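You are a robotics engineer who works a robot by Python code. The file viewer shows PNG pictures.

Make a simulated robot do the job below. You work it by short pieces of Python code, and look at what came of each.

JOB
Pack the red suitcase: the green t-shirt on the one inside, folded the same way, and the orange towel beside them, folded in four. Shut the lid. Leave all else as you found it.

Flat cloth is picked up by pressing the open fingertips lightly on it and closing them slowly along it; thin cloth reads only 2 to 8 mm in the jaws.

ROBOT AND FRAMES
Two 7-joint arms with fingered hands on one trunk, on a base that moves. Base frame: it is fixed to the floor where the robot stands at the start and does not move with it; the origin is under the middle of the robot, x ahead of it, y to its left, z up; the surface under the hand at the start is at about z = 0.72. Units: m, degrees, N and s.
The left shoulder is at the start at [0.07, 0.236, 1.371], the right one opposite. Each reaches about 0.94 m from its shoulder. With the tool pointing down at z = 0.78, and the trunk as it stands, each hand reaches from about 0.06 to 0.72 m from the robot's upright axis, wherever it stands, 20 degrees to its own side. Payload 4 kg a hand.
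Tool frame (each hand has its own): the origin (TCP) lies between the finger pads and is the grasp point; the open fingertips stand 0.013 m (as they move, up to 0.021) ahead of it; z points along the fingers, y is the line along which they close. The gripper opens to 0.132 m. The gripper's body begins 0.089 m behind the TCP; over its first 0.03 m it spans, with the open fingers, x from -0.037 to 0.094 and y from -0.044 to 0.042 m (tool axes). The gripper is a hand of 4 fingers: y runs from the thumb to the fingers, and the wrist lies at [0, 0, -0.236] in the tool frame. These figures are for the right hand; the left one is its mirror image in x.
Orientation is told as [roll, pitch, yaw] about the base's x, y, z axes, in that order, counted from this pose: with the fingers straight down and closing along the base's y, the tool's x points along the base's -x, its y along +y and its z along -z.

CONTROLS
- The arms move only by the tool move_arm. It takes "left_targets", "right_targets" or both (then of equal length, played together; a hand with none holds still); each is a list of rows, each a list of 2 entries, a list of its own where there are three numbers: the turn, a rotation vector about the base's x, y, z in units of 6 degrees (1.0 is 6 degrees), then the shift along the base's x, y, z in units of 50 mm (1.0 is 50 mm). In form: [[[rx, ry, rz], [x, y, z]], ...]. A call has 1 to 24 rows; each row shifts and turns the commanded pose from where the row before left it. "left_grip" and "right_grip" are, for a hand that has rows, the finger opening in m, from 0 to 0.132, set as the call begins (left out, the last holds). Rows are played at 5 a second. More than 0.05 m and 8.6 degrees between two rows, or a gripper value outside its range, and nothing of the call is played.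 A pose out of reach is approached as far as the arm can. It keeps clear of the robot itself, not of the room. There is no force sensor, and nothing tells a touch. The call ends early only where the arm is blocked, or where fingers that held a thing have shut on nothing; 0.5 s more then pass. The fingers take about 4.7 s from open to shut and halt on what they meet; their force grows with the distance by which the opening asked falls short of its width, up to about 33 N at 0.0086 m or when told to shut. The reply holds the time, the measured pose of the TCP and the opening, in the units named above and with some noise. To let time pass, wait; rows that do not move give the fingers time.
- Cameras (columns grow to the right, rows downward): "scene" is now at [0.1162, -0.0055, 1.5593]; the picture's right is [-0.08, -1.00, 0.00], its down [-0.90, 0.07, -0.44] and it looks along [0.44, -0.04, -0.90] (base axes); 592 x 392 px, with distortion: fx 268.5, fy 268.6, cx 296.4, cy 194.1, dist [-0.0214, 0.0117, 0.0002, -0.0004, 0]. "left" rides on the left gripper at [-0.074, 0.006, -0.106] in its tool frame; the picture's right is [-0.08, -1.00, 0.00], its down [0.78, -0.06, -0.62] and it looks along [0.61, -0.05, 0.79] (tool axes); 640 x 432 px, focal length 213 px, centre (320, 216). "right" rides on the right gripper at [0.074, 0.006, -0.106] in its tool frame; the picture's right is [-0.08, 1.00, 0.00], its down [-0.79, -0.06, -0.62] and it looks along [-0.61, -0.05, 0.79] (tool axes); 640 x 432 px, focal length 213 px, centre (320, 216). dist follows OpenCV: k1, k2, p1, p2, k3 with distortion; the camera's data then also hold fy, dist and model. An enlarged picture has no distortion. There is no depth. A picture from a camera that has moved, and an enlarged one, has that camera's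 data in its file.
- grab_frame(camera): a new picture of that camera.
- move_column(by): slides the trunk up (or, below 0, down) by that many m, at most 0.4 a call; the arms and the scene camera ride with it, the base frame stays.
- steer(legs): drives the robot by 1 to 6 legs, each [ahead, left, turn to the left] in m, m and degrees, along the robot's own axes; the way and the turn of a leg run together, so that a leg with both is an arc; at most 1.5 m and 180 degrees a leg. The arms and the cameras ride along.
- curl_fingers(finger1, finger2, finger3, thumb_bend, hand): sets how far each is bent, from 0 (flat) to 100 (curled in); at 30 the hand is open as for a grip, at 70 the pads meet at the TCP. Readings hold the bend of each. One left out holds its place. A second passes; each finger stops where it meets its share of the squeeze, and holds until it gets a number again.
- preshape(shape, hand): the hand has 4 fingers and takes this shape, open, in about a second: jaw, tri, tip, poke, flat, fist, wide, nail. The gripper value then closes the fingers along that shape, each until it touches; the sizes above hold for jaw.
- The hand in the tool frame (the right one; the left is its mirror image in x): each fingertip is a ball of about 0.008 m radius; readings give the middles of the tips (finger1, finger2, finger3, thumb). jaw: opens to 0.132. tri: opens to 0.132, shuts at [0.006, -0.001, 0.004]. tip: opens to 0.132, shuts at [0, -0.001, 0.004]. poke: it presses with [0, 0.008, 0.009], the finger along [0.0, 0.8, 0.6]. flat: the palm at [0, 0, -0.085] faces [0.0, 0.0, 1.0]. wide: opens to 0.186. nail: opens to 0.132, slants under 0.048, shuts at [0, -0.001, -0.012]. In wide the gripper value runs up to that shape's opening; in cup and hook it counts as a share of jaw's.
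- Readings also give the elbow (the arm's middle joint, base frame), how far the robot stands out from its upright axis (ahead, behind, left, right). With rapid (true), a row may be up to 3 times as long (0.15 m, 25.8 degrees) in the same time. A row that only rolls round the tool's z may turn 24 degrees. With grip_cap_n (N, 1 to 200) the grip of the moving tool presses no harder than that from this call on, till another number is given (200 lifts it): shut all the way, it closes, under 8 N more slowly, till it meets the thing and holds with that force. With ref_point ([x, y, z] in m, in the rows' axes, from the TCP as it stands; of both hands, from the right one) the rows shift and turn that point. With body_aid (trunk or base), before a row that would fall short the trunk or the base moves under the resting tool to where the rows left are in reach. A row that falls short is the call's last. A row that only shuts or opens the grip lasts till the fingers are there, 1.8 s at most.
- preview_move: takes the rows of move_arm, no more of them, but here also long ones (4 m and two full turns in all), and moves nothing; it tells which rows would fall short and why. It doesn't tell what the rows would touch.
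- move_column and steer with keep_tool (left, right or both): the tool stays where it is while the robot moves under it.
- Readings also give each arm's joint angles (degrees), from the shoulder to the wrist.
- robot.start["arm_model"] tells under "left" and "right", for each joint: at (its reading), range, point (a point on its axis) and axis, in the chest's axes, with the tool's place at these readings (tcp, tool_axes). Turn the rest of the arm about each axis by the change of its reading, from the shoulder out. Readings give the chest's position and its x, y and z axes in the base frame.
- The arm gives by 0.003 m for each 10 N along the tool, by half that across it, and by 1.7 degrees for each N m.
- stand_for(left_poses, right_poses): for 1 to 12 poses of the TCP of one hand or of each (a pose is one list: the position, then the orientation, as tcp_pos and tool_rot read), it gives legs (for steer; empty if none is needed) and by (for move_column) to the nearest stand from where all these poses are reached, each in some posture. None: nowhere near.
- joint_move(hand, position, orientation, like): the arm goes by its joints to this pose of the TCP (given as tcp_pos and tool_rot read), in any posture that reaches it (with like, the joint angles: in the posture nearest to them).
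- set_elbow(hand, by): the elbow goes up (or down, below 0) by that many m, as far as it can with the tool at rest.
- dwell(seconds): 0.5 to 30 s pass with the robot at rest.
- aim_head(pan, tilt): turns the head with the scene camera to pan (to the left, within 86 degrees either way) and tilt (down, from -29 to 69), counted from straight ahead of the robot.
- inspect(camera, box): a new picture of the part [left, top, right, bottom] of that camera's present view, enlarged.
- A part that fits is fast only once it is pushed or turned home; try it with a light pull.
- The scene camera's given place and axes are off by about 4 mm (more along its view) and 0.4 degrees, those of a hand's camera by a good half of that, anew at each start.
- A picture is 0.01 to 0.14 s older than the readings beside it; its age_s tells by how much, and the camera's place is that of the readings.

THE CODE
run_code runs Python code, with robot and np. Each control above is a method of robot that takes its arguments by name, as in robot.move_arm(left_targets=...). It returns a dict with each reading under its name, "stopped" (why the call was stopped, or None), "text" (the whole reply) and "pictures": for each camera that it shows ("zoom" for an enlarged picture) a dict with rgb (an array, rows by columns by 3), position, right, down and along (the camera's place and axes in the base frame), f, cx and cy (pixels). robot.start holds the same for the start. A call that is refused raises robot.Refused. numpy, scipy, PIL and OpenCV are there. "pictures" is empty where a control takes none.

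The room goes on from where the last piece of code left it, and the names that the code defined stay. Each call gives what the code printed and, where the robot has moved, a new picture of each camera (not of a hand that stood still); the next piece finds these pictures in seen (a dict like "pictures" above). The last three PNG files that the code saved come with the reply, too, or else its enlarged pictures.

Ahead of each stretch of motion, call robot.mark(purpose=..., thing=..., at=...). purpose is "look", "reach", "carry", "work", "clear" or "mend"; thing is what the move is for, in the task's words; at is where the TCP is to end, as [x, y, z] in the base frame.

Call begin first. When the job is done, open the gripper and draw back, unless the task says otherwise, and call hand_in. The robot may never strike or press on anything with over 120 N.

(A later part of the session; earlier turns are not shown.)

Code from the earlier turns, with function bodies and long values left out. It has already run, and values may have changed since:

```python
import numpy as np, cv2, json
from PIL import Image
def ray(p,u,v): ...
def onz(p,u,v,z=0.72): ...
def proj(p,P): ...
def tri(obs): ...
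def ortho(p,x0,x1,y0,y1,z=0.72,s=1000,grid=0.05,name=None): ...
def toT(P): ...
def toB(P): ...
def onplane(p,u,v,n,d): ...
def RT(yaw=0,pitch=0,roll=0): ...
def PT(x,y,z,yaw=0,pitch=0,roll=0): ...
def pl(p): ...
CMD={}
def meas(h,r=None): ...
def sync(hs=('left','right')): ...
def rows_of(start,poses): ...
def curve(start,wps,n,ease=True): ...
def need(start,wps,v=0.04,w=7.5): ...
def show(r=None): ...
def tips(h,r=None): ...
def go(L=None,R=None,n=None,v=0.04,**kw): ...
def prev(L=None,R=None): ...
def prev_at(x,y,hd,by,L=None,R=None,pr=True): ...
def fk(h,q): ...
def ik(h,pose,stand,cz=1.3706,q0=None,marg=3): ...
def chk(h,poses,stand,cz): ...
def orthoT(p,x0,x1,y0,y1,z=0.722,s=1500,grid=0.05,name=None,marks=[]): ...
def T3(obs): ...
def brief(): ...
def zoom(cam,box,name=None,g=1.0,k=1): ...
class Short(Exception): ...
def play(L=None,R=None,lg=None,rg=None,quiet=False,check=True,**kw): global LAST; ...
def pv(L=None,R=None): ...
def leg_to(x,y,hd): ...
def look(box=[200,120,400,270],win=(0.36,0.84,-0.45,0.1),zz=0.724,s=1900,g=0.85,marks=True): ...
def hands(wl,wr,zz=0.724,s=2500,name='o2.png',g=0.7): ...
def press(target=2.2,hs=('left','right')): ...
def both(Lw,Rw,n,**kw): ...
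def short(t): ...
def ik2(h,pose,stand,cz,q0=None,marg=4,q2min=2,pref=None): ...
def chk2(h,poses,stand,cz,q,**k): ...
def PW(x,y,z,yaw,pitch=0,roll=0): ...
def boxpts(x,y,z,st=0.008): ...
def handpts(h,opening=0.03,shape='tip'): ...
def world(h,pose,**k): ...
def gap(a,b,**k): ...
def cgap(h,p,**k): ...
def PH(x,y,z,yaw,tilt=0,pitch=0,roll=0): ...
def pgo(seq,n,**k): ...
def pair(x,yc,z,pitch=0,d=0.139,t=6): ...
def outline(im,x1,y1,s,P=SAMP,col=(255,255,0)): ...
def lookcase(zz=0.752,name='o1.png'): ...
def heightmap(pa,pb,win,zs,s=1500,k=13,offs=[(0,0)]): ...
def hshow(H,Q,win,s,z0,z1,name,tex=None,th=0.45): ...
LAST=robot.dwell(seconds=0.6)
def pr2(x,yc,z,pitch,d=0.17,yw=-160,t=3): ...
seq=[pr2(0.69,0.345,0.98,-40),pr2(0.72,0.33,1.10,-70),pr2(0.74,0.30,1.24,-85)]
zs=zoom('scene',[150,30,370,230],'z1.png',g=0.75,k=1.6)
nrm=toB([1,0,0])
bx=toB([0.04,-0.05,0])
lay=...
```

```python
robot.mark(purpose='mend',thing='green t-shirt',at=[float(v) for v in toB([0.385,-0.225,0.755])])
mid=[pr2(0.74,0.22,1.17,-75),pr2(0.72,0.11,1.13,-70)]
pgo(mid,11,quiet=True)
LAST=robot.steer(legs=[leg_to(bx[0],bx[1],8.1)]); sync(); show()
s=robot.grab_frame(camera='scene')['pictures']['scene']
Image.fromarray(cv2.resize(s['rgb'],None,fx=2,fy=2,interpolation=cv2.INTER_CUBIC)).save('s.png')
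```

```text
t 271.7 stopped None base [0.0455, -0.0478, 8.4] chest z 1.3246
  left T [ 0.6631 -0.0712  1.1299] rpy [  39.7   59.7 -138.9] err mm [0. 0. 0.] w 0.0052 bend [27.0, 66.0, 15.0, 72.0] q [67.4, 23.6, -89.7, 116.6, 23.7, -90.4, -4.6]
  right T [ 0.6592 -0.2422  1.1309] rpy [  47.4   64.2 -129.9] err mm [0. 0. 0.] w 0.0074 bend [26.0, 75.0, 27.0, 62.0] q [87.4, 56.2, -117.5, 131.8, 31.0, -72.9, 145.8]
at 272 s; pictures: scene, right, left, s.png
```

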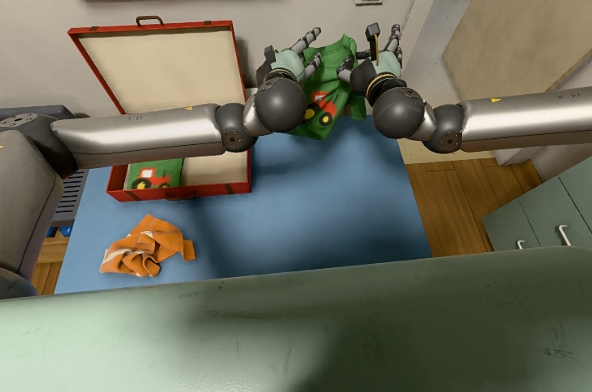

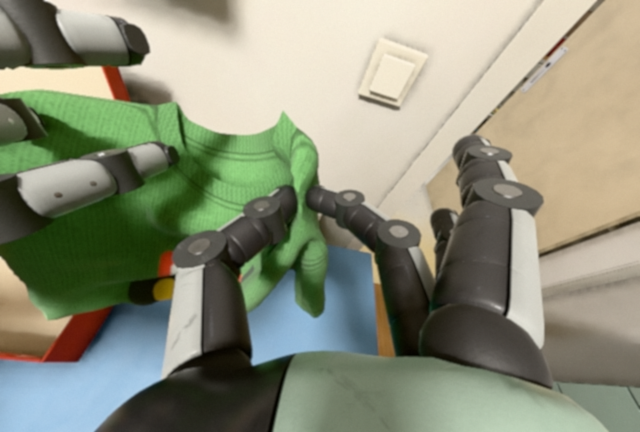

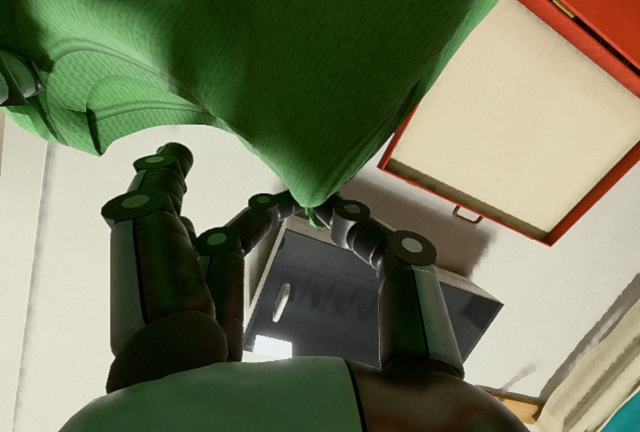

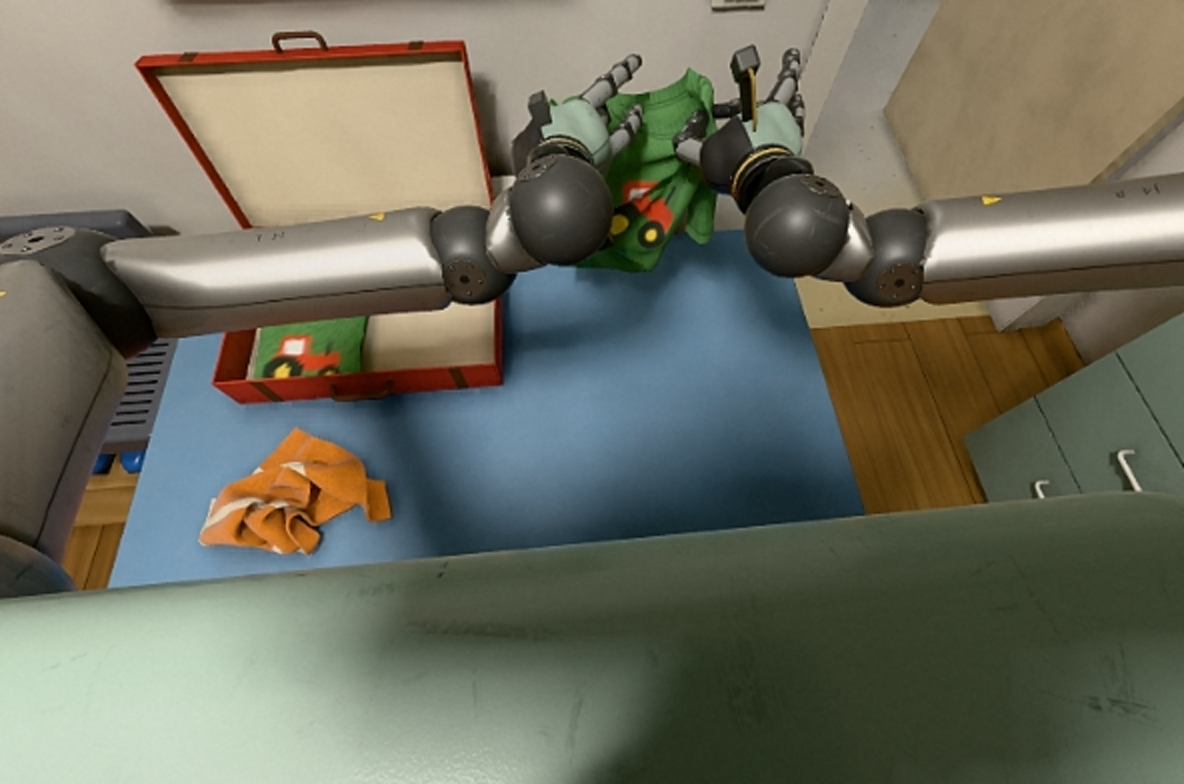

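```python
lay=[pr2(0.655,-0.145,1.02,-65),pr2(0.58,-0.14,0.925,-60),pr2(0.48,-0.14,0.825,-55),pr2(0.395,-0.14,0.765,-45)]
print(pv([s[0] for s in lay],[s[1] for s in lay]),LAST['right_elbow'],LAST['left_elbow'])
pgo(lay,20)
z=look([230,120,420,275],win=(0.30,0.80,-0.42,0.12),s=1800)
```

```text
every row is in reach [0.404, -0.5087, 1.3] [0.37, 0.3492, 1.198]
t 280.0 stopped None base [0.0456, -0.0476, 8.4] chest z 1.325
  left T [ 0.3942 -0.054   0.766 ] rpy [  18.1   38.8 -153.7] err mm [-0.9  0.9  1. ] w 0.0049 bend [27.0, 66.0, 15.0, 72.0] q [54.4, 9.5, -137.9, 106.5, 38.0, -90.8, 29.2]
  right T [ 0.3944 -0.2238  0.7646] rpy [  19.8   44.5 -151.5] err mm [-0.8  1.1 -0.4] w 0.0074 bend [26.0, 75.0, 27.0, 62.0] q [7.6, 43.8, -93.9, 113.4, 70.8, -43.7, 100.0]
at 280 s; pictures: scene, right, left, o1.png
```

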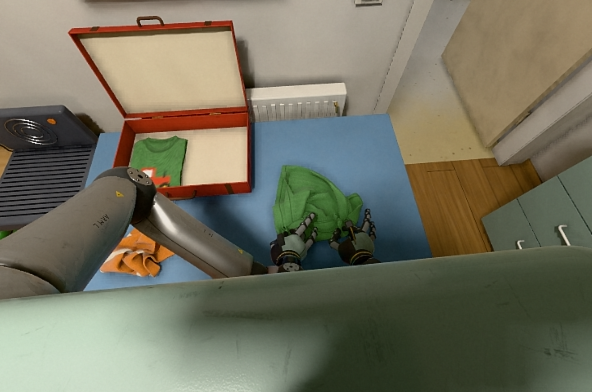

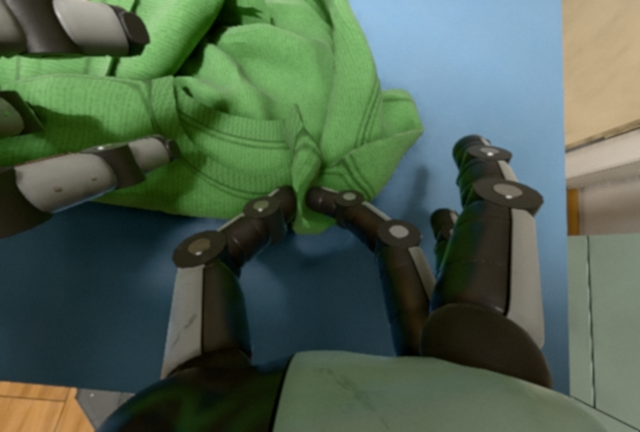

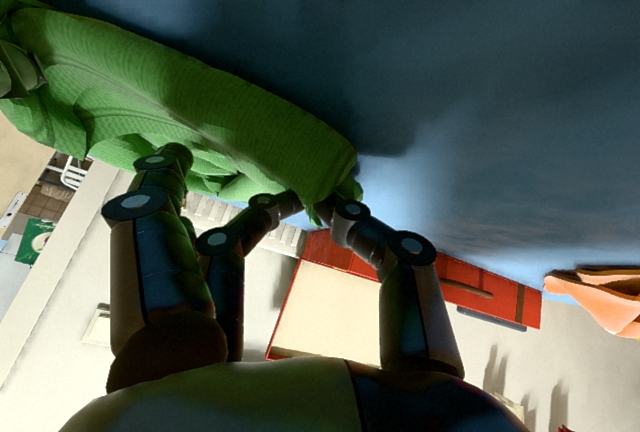

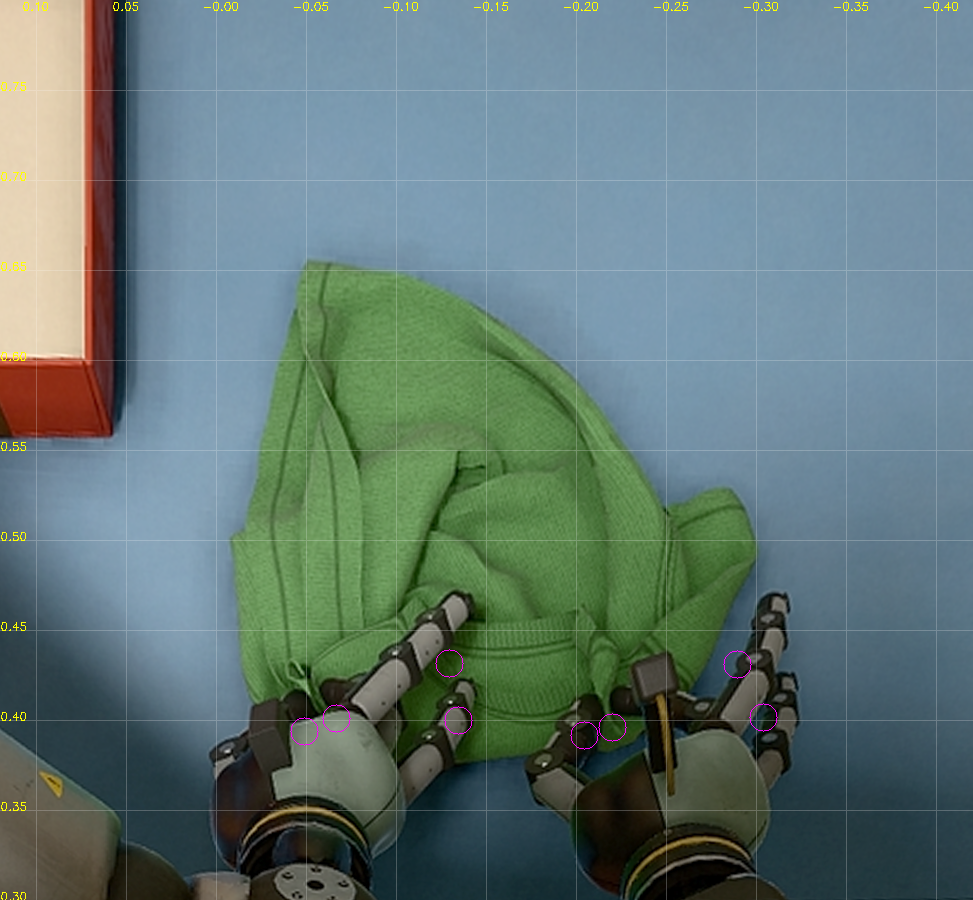

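```python
print(LAST['left_elbow'],LAST['right_elbow'])
for j in robot.start['arm_model']['left']['joints'] if 'joints' in robot.start['arm_model']['left'] else []: print(j['range'])
dn=pr2(0.39,-0.14,0.755,-42)
upL=PH(0.38,-0.05,0.81,-155,0,-35); upR=PH(0.385,-0.225,0.81,-155,0,-35)
pkL=PH(0.45,0.10,0.86,-130,0,-15); 
for yw in (-100,-120,-140):
    hR=PH(0.635,-0.07,0.80,yw,0,0,1.5)
    print(yw,pv([dn[0],upL,PH(0.40,0.03,0.85,-145,0,-25),pkL],[dn[1],upR,PH(0.52,-0.16,0.84,(yw-155)/2,0,-15),hR]))
zs=zoom('scene',[265,155,335,245],'z1.png',g=0.75,k=1.6)
```

```text
[0.3442, 0.271, 1.105] [0.217, -0.4801, 1.055]
-100 every row is in reach
-120 every row is in reach
-140 every row is in reach
at 280 s; pictures: scene, z1.png
```

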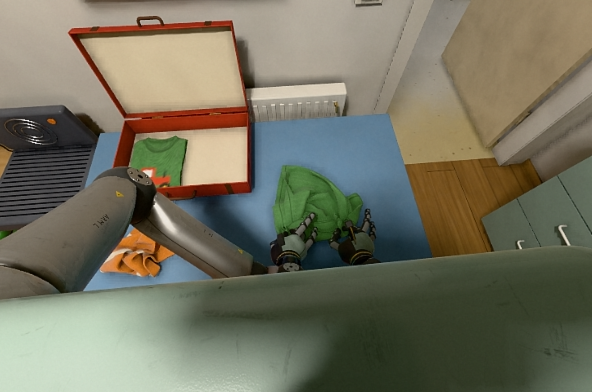

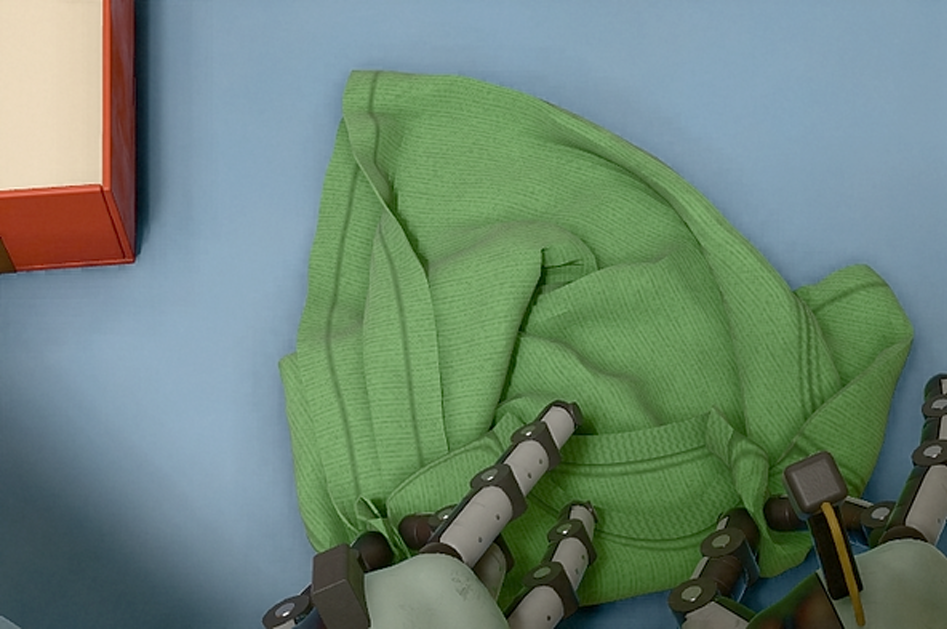

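```python
play([dn[0]]*1+[dn[0]]*4,[dn[1]]*5,lg=0.034,rg=0.04,quiet=True) if False else None
pgo([dn],2,quiet=True)
play([CMD['left']],[CMD['right']],lg=0.036,rg=0.04,quiet=True,check=False)
robot.mark(purpose='mend',thing='green t-shirt',at=[float(v) for v in toB([0.624,-0.064,0.735])])
hR=PH(0.622,-0.066,0.775,-90,0,0,1.5)
both([upL,PH(0.39,0.02,0.85,-145,0,-25),PH(0.41,0.09,0.85,-135,0,-15)],[upR,PH(0.52,-0.16,0.83,-120,0,-15),hR],17)
z=look([230,120,420,275],win=(0.30,0.80,-0.42,0.12),s=1800)
hands(None,(0.62,-0.07))
```

```text
Traceback (most recent call last):
  File "code127", line 6, in <module>
    both([upL,PH(0.39,0.02,0.85,-145,0,-25),PH(0.41,0.09,0.85,-135,0,-15)],[upR,PH(0.52,-0.16,0.83,-120,0,-15),hR],17)
    ~~~~^^^^^^^^^^^^^^^^^^^^^^^^^^^^^^^^^^^^^^^^^^^^^^^^^^^^^^^^^^^^^^^^^^^^^^^^^^^^^^^^^^^^^^^^^^^^^^^^^^^^^^^^^^^^^^
  File "code45", line 8, in both
    return play(cv(CMD['left'],Lw) if Lw else None,cv(CMD['right'],Rw) if Rw else None,**kw)
  File "code22", line 23, in play
    LAST=robot.move_arm(**a)
Refused: row 9 steps farther than a row can; nothing moved
at 283 s; pictures: scene, right, left
```

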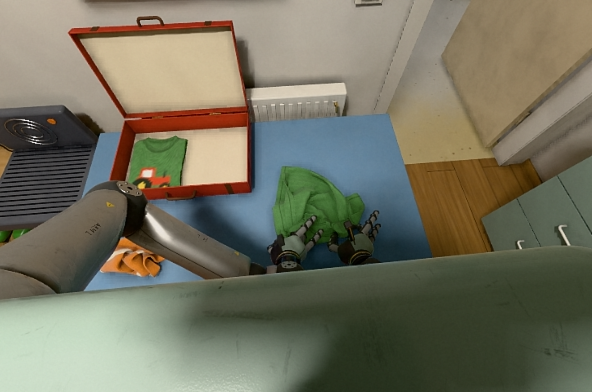

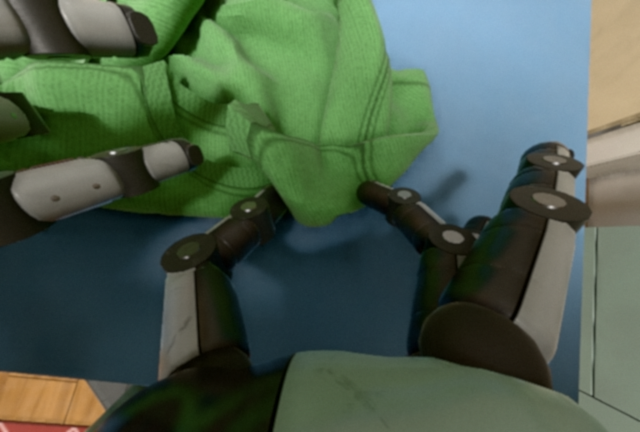

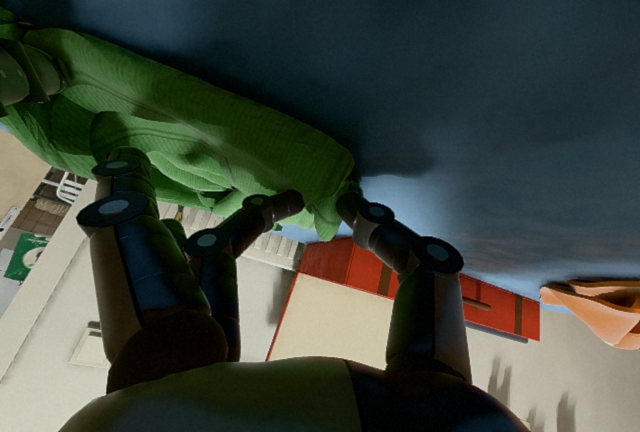

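```python
upL=PH(0.365,-0.052,0.79,-158,0,-38); upR=PH(0.36,-0.225,0.785,-158,0,-38)
go([upL,PH(0.38,0.01,0.85,-145,0,-25),PH(0.41,0.09,0.85,-135,0,-15)],[upR,PH(0.42,-0.21,0.83,-140,0,-25),PH(0.55,-0.13,0.825,-110,0,-10),hR],v=0.035)
z=look([230,120,420,275],win=(0.30,0.80,-0.42,0.12),s=1800)
hands(None,(0.62,-0.07))
```

```text
t 288.1 stopped None base [0.0456, -0.0476, 8.4] chest z 1.3243
  left T [0.4103 0.0908 0.8496] rpy [  10.8   10.3 -133.9] err mm [ 0.2  0.8 -0.4] w 0.0364 bend [1.0, 59.0, 5.0, 59.0] q [11.5, 35.2, -67.0, 128.2, 68.9, -100.4, -42.4]
  right T [ 0.6219 -0.0642  0.7741] rpy [  1.5   0.2 -90. ] err mm [-0.4  1.8 -0.9] w 0.0403 bend [1.0, 58.0, 3.0, 58.0] q [25.8, -10.2, -21.0, 64.4, -5.7, -90.4, 29.1]
at 288 s; pictures: scene, right, left, o1.png, o2.png
```

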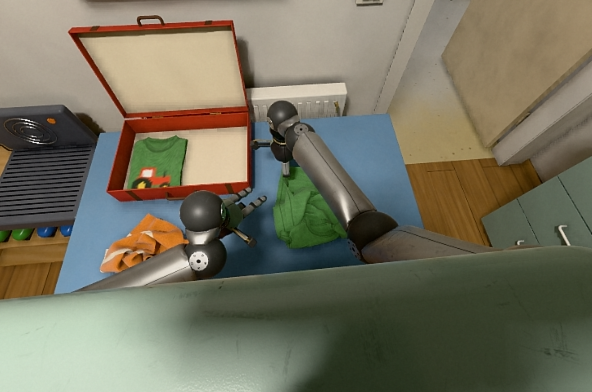

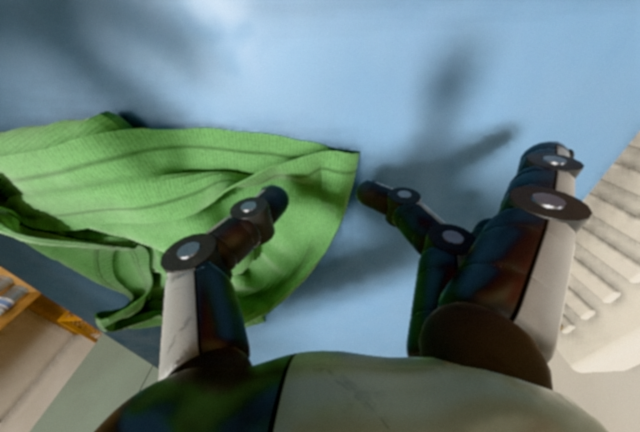

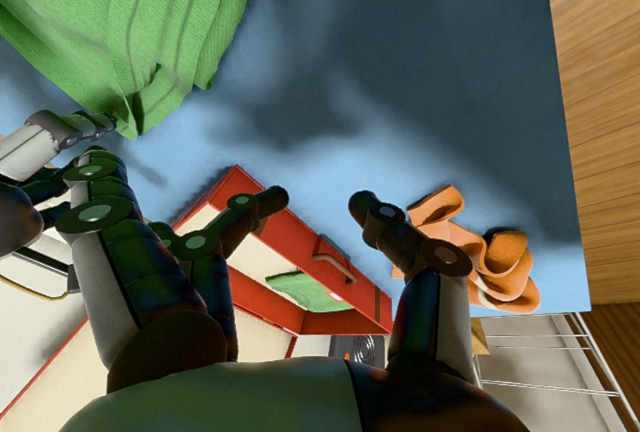

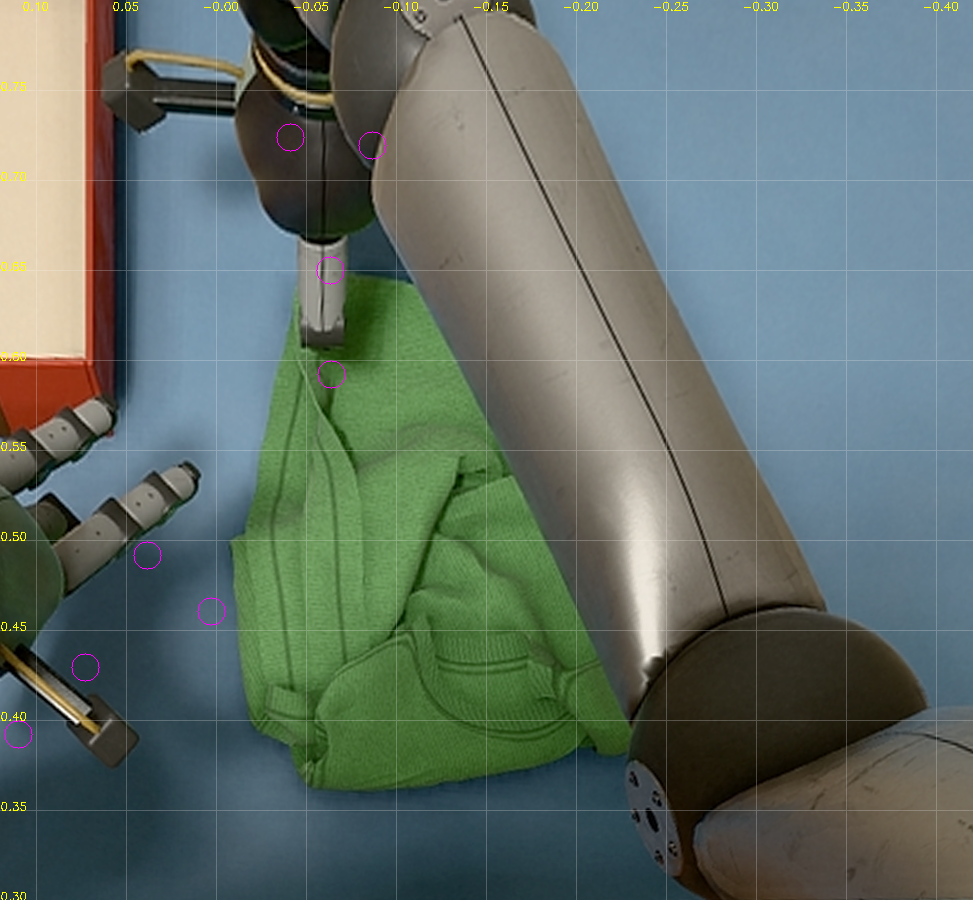

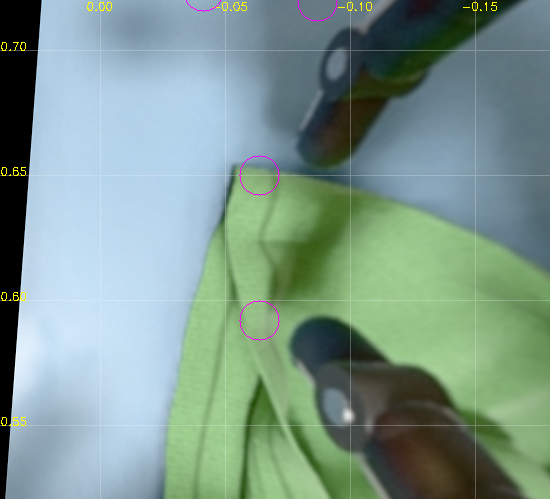

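```python
def shut(hs,cap=13,tmax=4):
    global LAST
    L=[CMD['left']]*2 if 'left' in hs else None; R=[CMD['right']]*2 if 'right' in hs else None
    play(L,R,lg=0.0 if L else None,rg=0.0 if R else None,grip_cap_n=cap,quiet=True,check=False); brief()
go(None,[PH(0.617,-0.067,0.748,-90,0,0,1.5),PH(0.616,-0.067,0.7355,-90,0,0,1.5)],n=5,quiet=True); brief()
press(2.4,hs=('right',))
shut(['right']); show()
```

```text
289.5  | l cmd z 0.8500 dz -0.2 tipz [-12.1   4.4  -8.    3.2] tipy [101.1  25.9  98.2 -27.6] w 0.0364 | r cmd z 0.7355 dz 2.3 tipz [-11.9   4.4  -9.2   3. ] tipy [102.2  28.   97.8 -29.4] w 0.0409
292.4  | l cmd z 0.8500 dz -0.3 tipz [-12.1   4.4  -8.    3.2] tipy [101.1  25.9  98.2 -27.6] w 0.0364 | r cmd z 0.7355 dz 2.1 tipz [-2.7  4.9 -0.7  2.7] tipy [ 89.4   3.3  85.3 -16.3] w 0.0023
t 292.4 stopped None base [0.0456, -0.0476, 8.4] chest z 1.3244
  left T [0.4098 0.0909 0.8497] rpy [  10.9   10.3 -133.9] err mm [-0.3  0.8 -0.3] w 0.0364 bend [1.0, 59.0, 5.0, 59.0] q [11.4, 35.2, -66.9, 128.1, 68.9, -100.4, -42.6]
  right T [ 0.6153 -0.0647  0.7376] rpy [  1.4   0.2 -90. ] err mm [-1.   2.1  2.1] w 0.0023 bend [16.0, 72.0, 16.0, 66.0] q [25.6, -10.0, -21.7, 58.8, -5.2, -84.6, 29.1]
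at 293 s; pictures: scene, right
```

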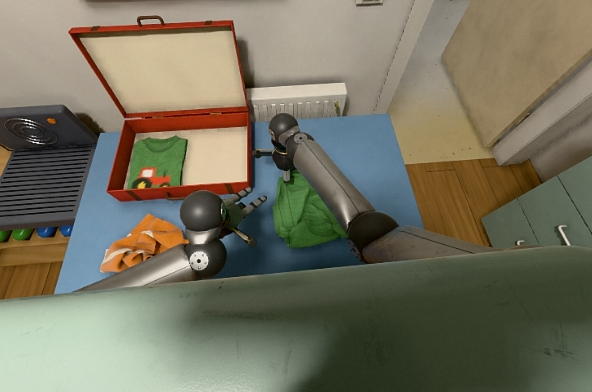

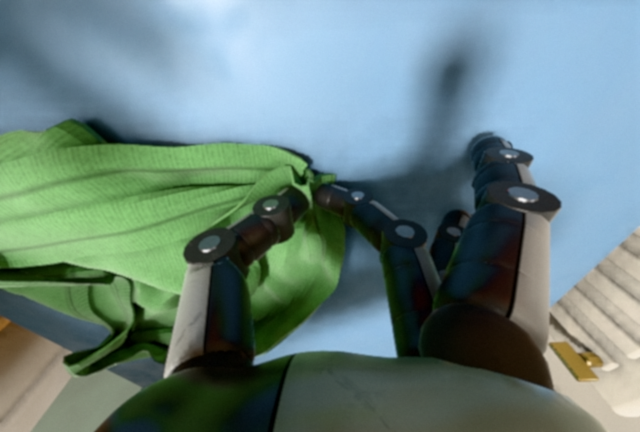

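```python
zs=zoom('scene',[268,212,322,250],'z1.png',g=0.7,k=1.6)
l=robot.grab_frame(camera='left')['pictures']['left']
uv=proj(l,np.array([toB([0.41,-0.04,0.74])])); print(uv)
r=robot.grab_frame(camera='right')['pictures']['right']; print(proj(r,np.array([toB([0.41,-0.04,0.74])])))
im=orthoT(zs,0.35,0.50,-0.14,0.01,z=0.735,s=5000,grid=0.02); Image.fromarray((255*(im/255)**0.7).astype(np.uint8)).save('o1.png')
```

```text
[[225.6752 -35.6372]]
[[-56.2651 199.3182]]
at 293 s; pictures: z1.png, o1.png
```

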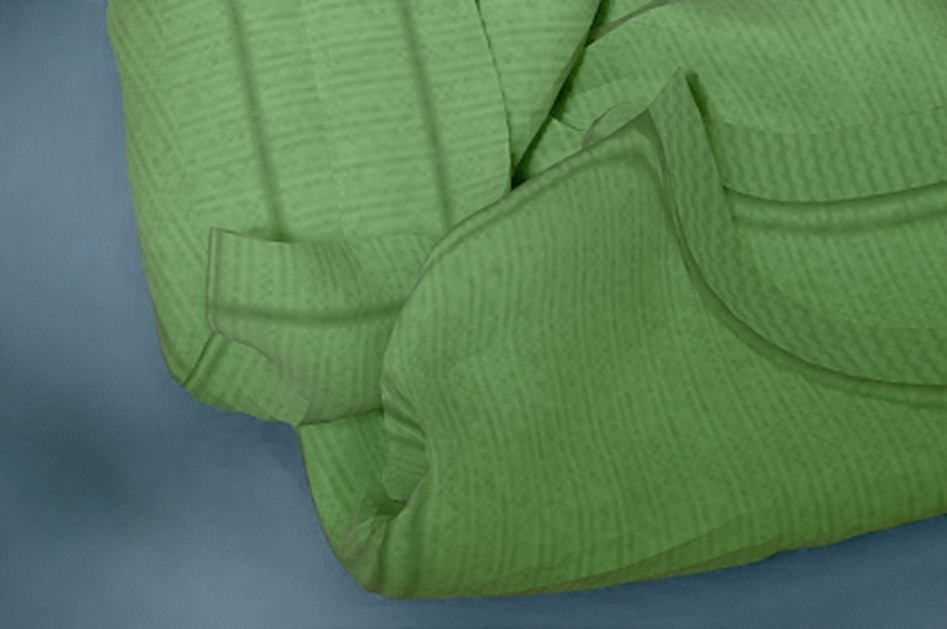

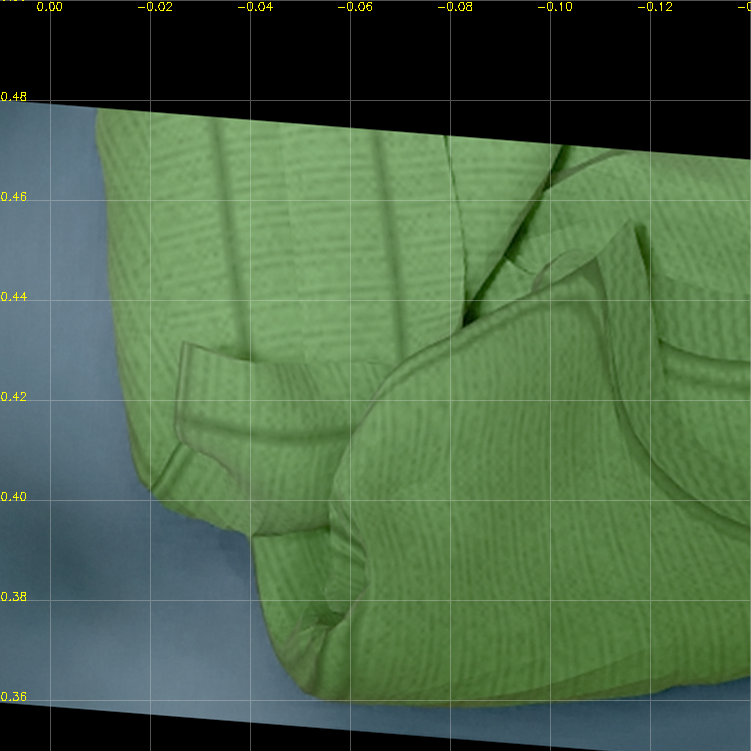

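```python
hL=PH(0.421,-0.024,0.775,-90,0,0,1.5)
R1=[PH(0.617,-0.08,0.765,-95,0,0,1.5),PH(0.61,-0.19,0.78,-125,0,0,1.5)]
fin=(PH(0.735,-0.012,0.765,-85,0,-15),PH(0.735,-0.288,0.765,-165,0,-15))
print(pv([PH(0.415,0.03,0.82,-110,0,-6),hL,PH(0.42,-0.024,0.736,-90),PH(0.52,-0.01,0.87,-90,0,-5),fin[0]],R1+[R1[-1],PH(0.66,-0.24,0.82,-145,0,-8),fin[1]]), cgap('left',fin[0],opening=0.04,shape='tip'))
go([PH(0.415,0.035,0.825,-112,0,-6),hL],R1,lg=0.036,v=0.03)
hands((0.42,-0.04),None,zz=0.73)
```

```text
every row is in reach 0.024899150556848087
t 296.0 stopped None base [0.0456, -0.0476, 8.4] chest z 1.3248
  left T [ 0.4211 -0.0229  0.7747] rpy [  1.3   0.3 -90. ] err mm [-0.1  1.1 -0.3] w 0.0364 bend [1.0, 59.0, 5.0, 59.0] q [12.3, 9.7, -61.4, 99.0, 67.4, -105.2, -6.0]
  right T [ 0.6091 -0.1885  0.7792] rpy [   1.4   -0.1 -124.9] err mm [-1.1  1.4 -0.8] w 0.0022 bend [27.0, 72.0, 17.0, 66.0] q [18.6, -2.7, -14.0, 78.0, 7.3, -95.8, 41.9]
at 297 s; pictures: scene, right, left, o2.png
```

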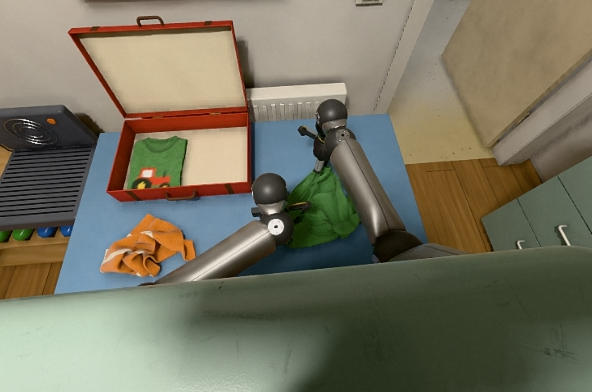

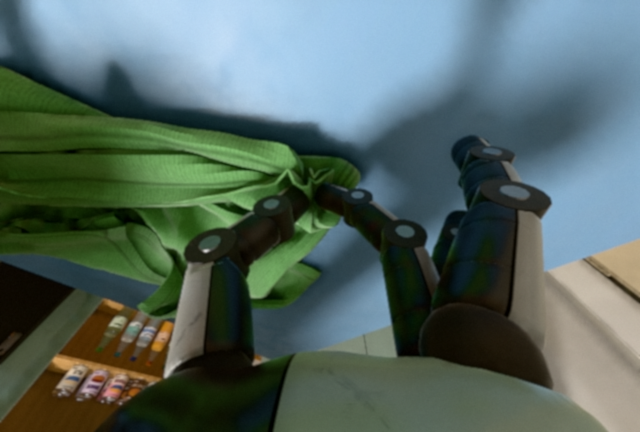

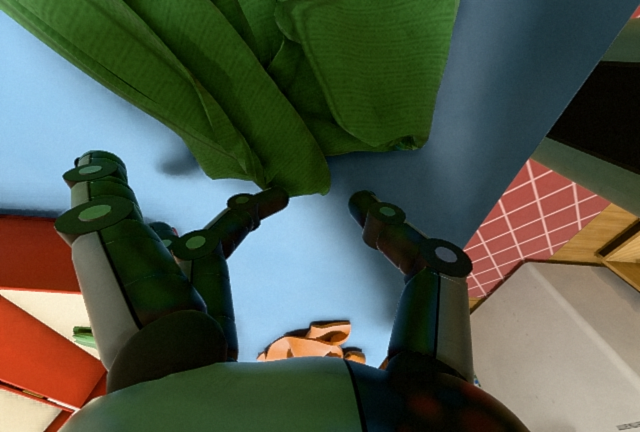

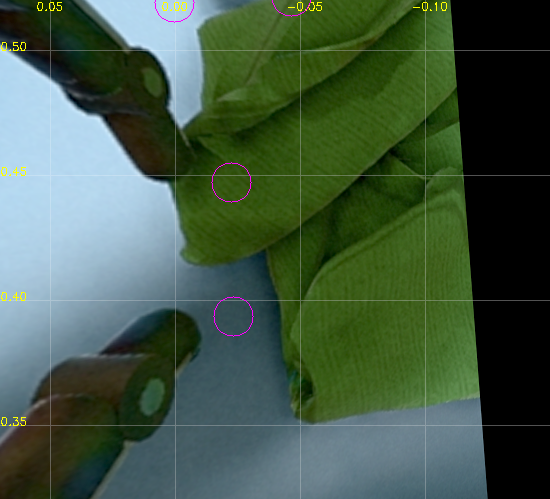

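```python
zl=zoom('left',[150,50,400,219],'z2.png',g=0.5,k=1.6)
im=orthoT(zl,0.37,0.53,-0.11,0.04,z=0.735,s=4500,grid=0.02,marks=tips('left')); Image.fromarray((255*(im/255)**0.5).astype(np.uint8)).save('o1.png')
```

```text
at 300 s; pictures: z2.png, o1.png
```

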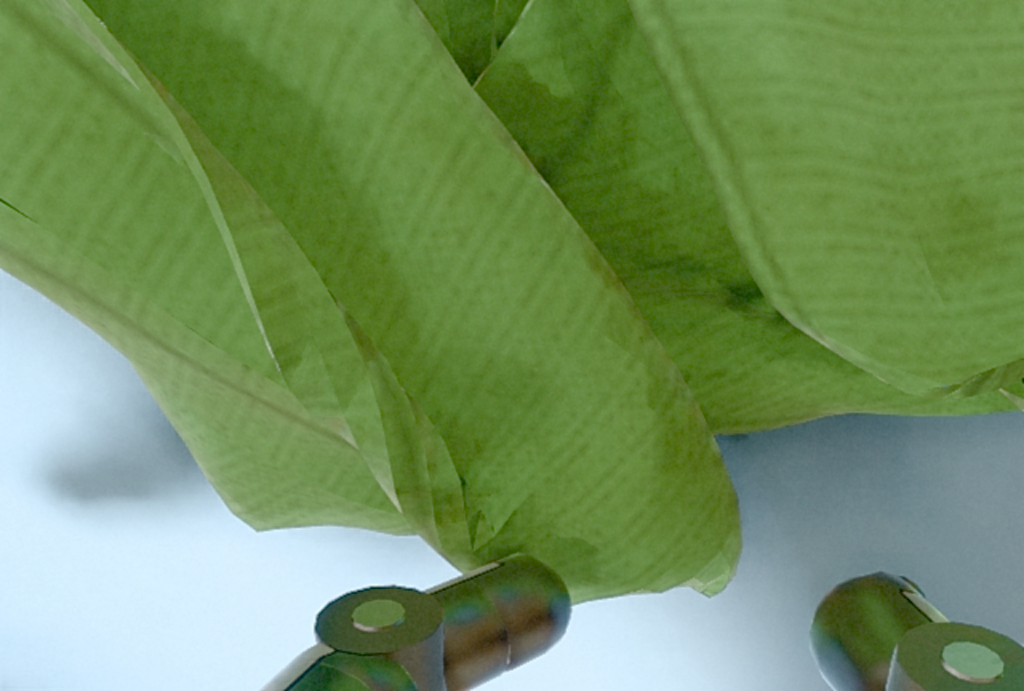

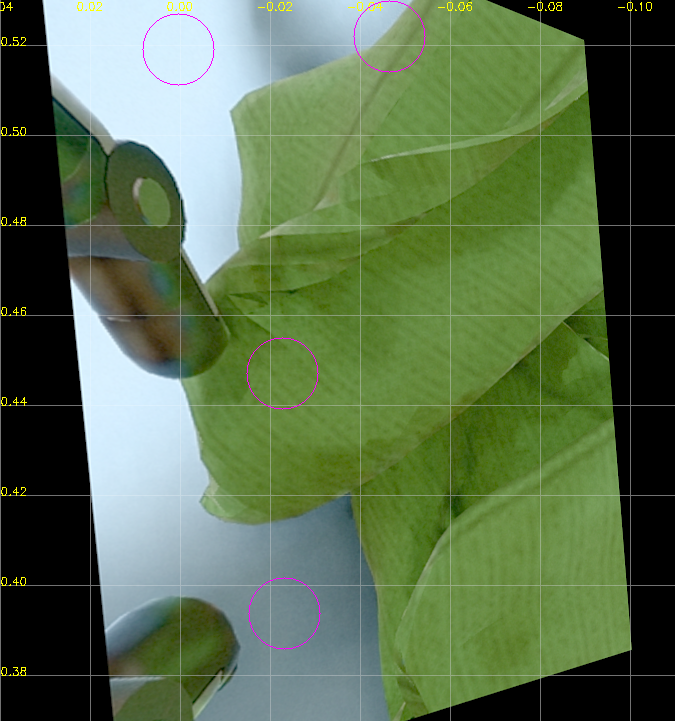

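```python
go([PH(0.437,-0.017,0.757,-90,0,0,1.5),PH(0.439,-0.016,0.7355,-90,0,0,1.5)],None,n=6,quiet=True); brief()
press(2.2,hs=('left',))
shut(['left']); show()
```

```text
304.8  | l cmd z 0.7355 dz 1.3 tipz [-12.1   4.4  -8.    3.2] tipy [101.1  25.9  98.2 -27.6] w 0.0367 | r cmd z 0.7800 dz -0.8 tipz [ 4.4  4.9 -0.2  2.7] tipy [ 78.2   3.3  87.1 -16.3] w 0.0022
307.9  | l cmd z 0.7355 dz 1.5 tipz [-1.5  4.4 -1.4  3.4] tipy [90.4 13.3 88.6 -6.8] w 0.0016 | r cmd z 0.7800 dz -0.7 tipz [ 4.4  4.9 -0.2  2.7] tipy [ 78.2   3.3  87.1 -16.3] w 0.0022
t 307.9 stopped None base [0.0456, -0.0477, 8.4] chest z 1.3248
  left T [ 0.4394 -0.0143  0.737 ] rpy [  1.6   0.3 -90. ] err mm [0.1 1.8 1.5] w 0.0016 bend [14.0, 67.0, 16.0, 70.0] q [6.2, 2.2, -49.0, 90.6, 65.5, -95.0, -16.8]
  right T [ 0.6091 -0.1886  0.7793] rpy [   1.4   -0.1 -124.9] err mm [-1.1  1.3 -0.7] w 0.0022 bend [27.0, 72.0, 16.0, 66.0] q [18.6, -2.7, -13.9, 77.9, 7.3, -95.8, 41.9]
at 308 s; pictures: scene, left
```

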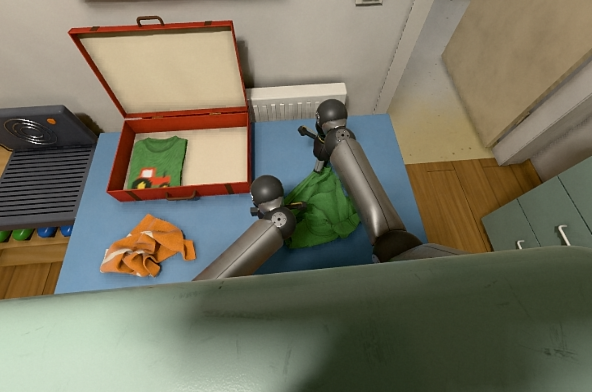

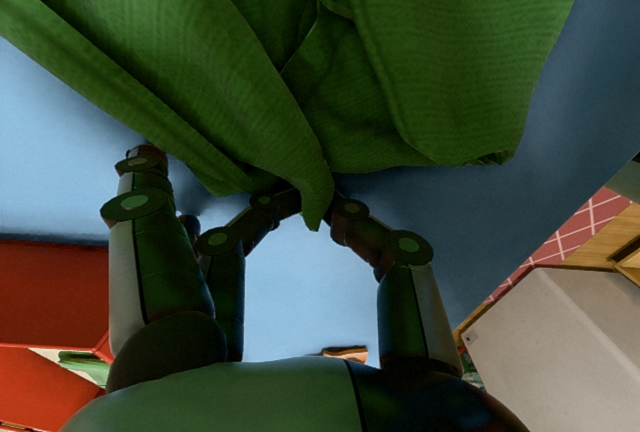

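```python
Lw=[PH(0.47,-0.012,0.82,-90,0,0,1),PH(0.60,-0.01,0.865,-90,0,-6),PH(0.72,-0.015,0.785,-90,0,-15)]
Rw=[PH(0.625,-0.195,0.80,-130,0,-2,1),PH(0.67,-0.245,0.83,-145,0,-8),PH(0.72,-0.275,0.785,-160,0,-15)]
both(Lw,Rw,17)
z=look([230,110,420,275],win=(0.30,0.82,-0.42,0.12),s=1800)
```

```text
t 316.4 stopped None base [0.0456, -0.0476, 8.4] chest z 1.3246
  left T [ 0.7195 -0.0139  0.7848] rpy [ 14.7   0.  -89.9] err mm [-0.6  1.  -0.2] w 0.0018 bend [26.0, 67.0, 27.0, 70.0] q [33.5, -8.4, -22.3, 54.6, 1.2, -74.9, 22.4]
  right T [ 0.7184 -0.2727  0.7839] rpy [   5.2   14.1 -159.3] err mm [-1.9  2.  -1.1] w 0.002 bend [27.0, 72.0, 16.0, 66.0] q [26.9, -4.0, -0.2, 65.8, 17.6, -77.0, 54.0]
at 317 s; pictures: scene, right, left, o1.png
```

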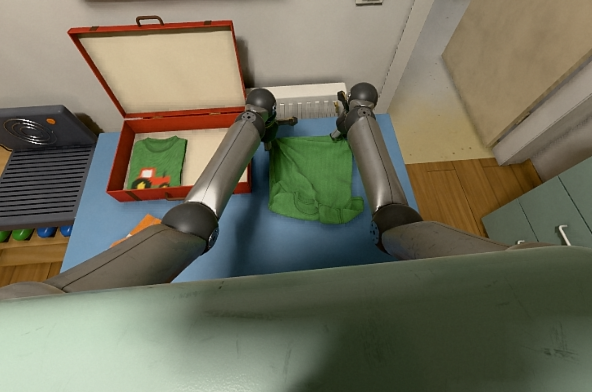

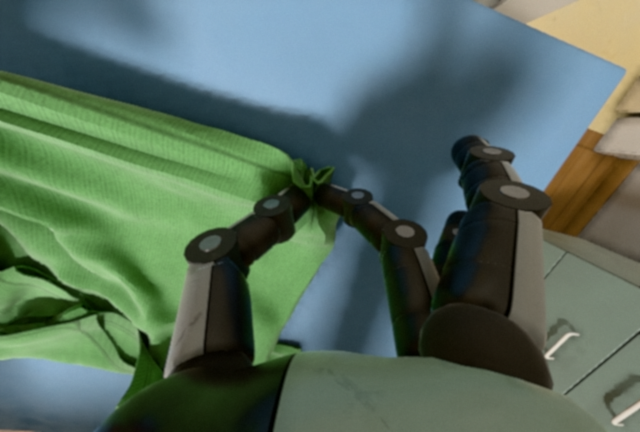

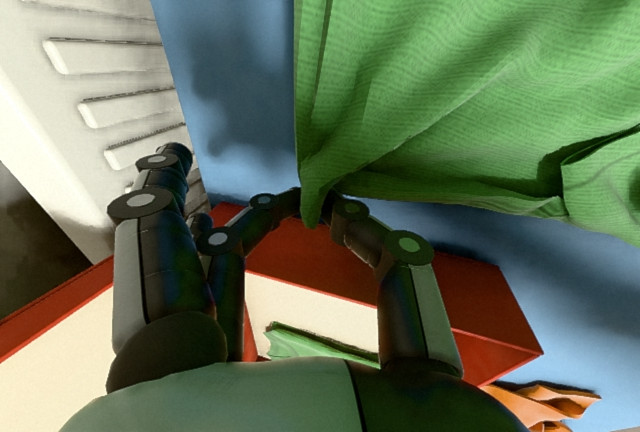

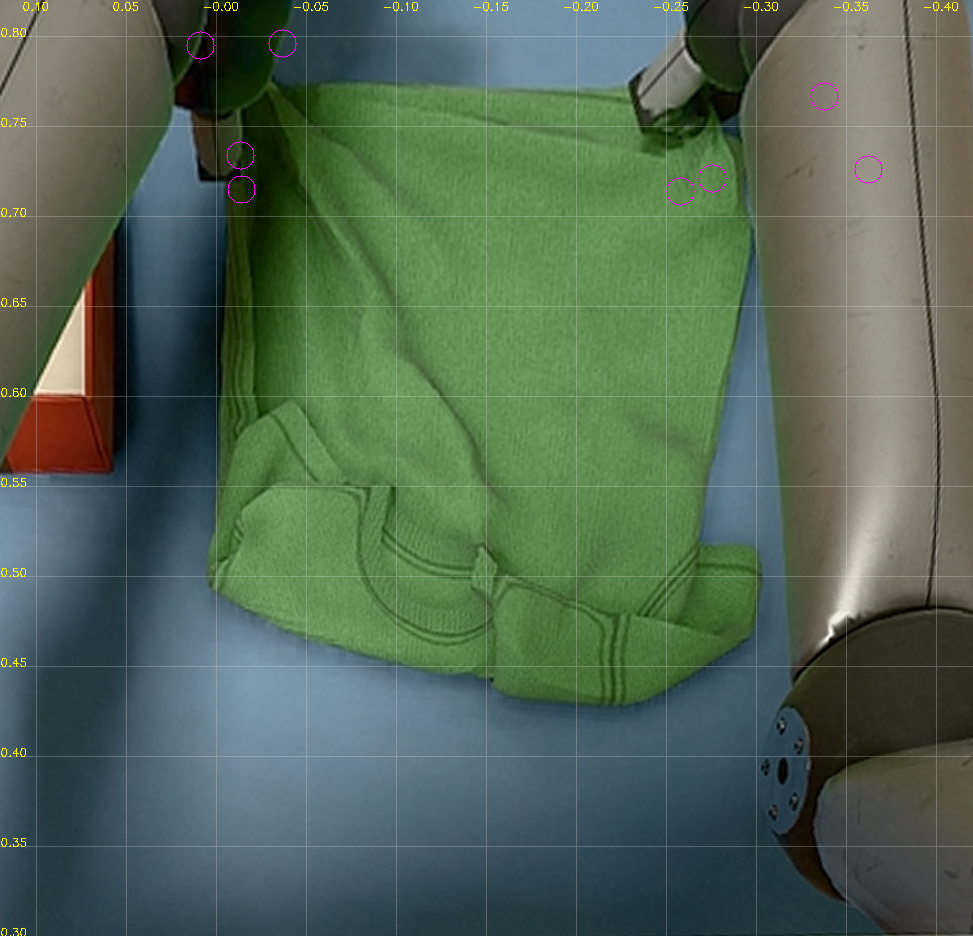

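```python
Lw=[PH(0.745,-0.02,0.90,-90,0,-22)]; Rw=[PH(0.755,-0.28,0.86,-155,0,-22)]
both(Lw,Rw,7)
```

```text
t 318.7 stopped None base [0.0456, -0.0476, 8.4] chest z 1.3246
  left T [ 0.7453 -0.0193  0.8996] rpy [ 21.7  -0.1 -90.1] err mm [ 0.2  0.7 -0.4] w 0.0018 bend [26.0, 67.0, 27.0, 70.0] q [35.0, -6.6, -24.5, 70.4, 2.7, -84.9, 22.5]
  right T [ 0.7547 -0.2785  0.8592] rpy [   9.6   19.9 -153.2] err mm [-0.5  1.4 -0.8] w 0.002 bend [27.0, 72.0, 16.0, 66.0] q [28.9, -3.0, -0.8, 73.5, 16.0, -79.8, 50.5]
at 319 s; pictures: scene, right, left
```

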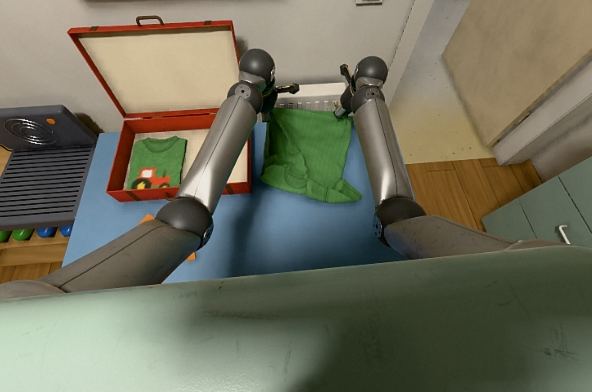

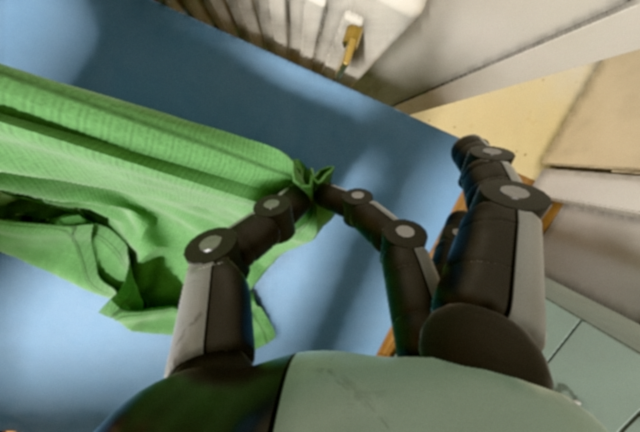

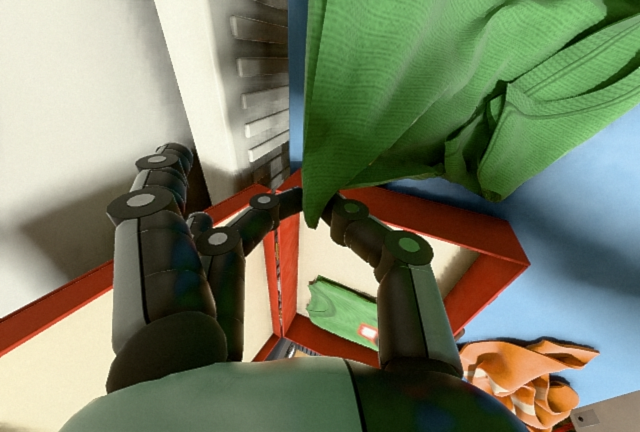

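```python
zs=zoom('scene',[245,95,375,215],'z1.png',g=0.7,k=1.8)
zl=zoom('left',[240,0,560,240],'z2.png',g=0.7,k=1.4)
zr=zoom('right',[0,40,360,283],'z3.png',g=0.7,k=1.4)
```

```text
at 319 s; pictures: z1.png, z2.png, z3.png
```

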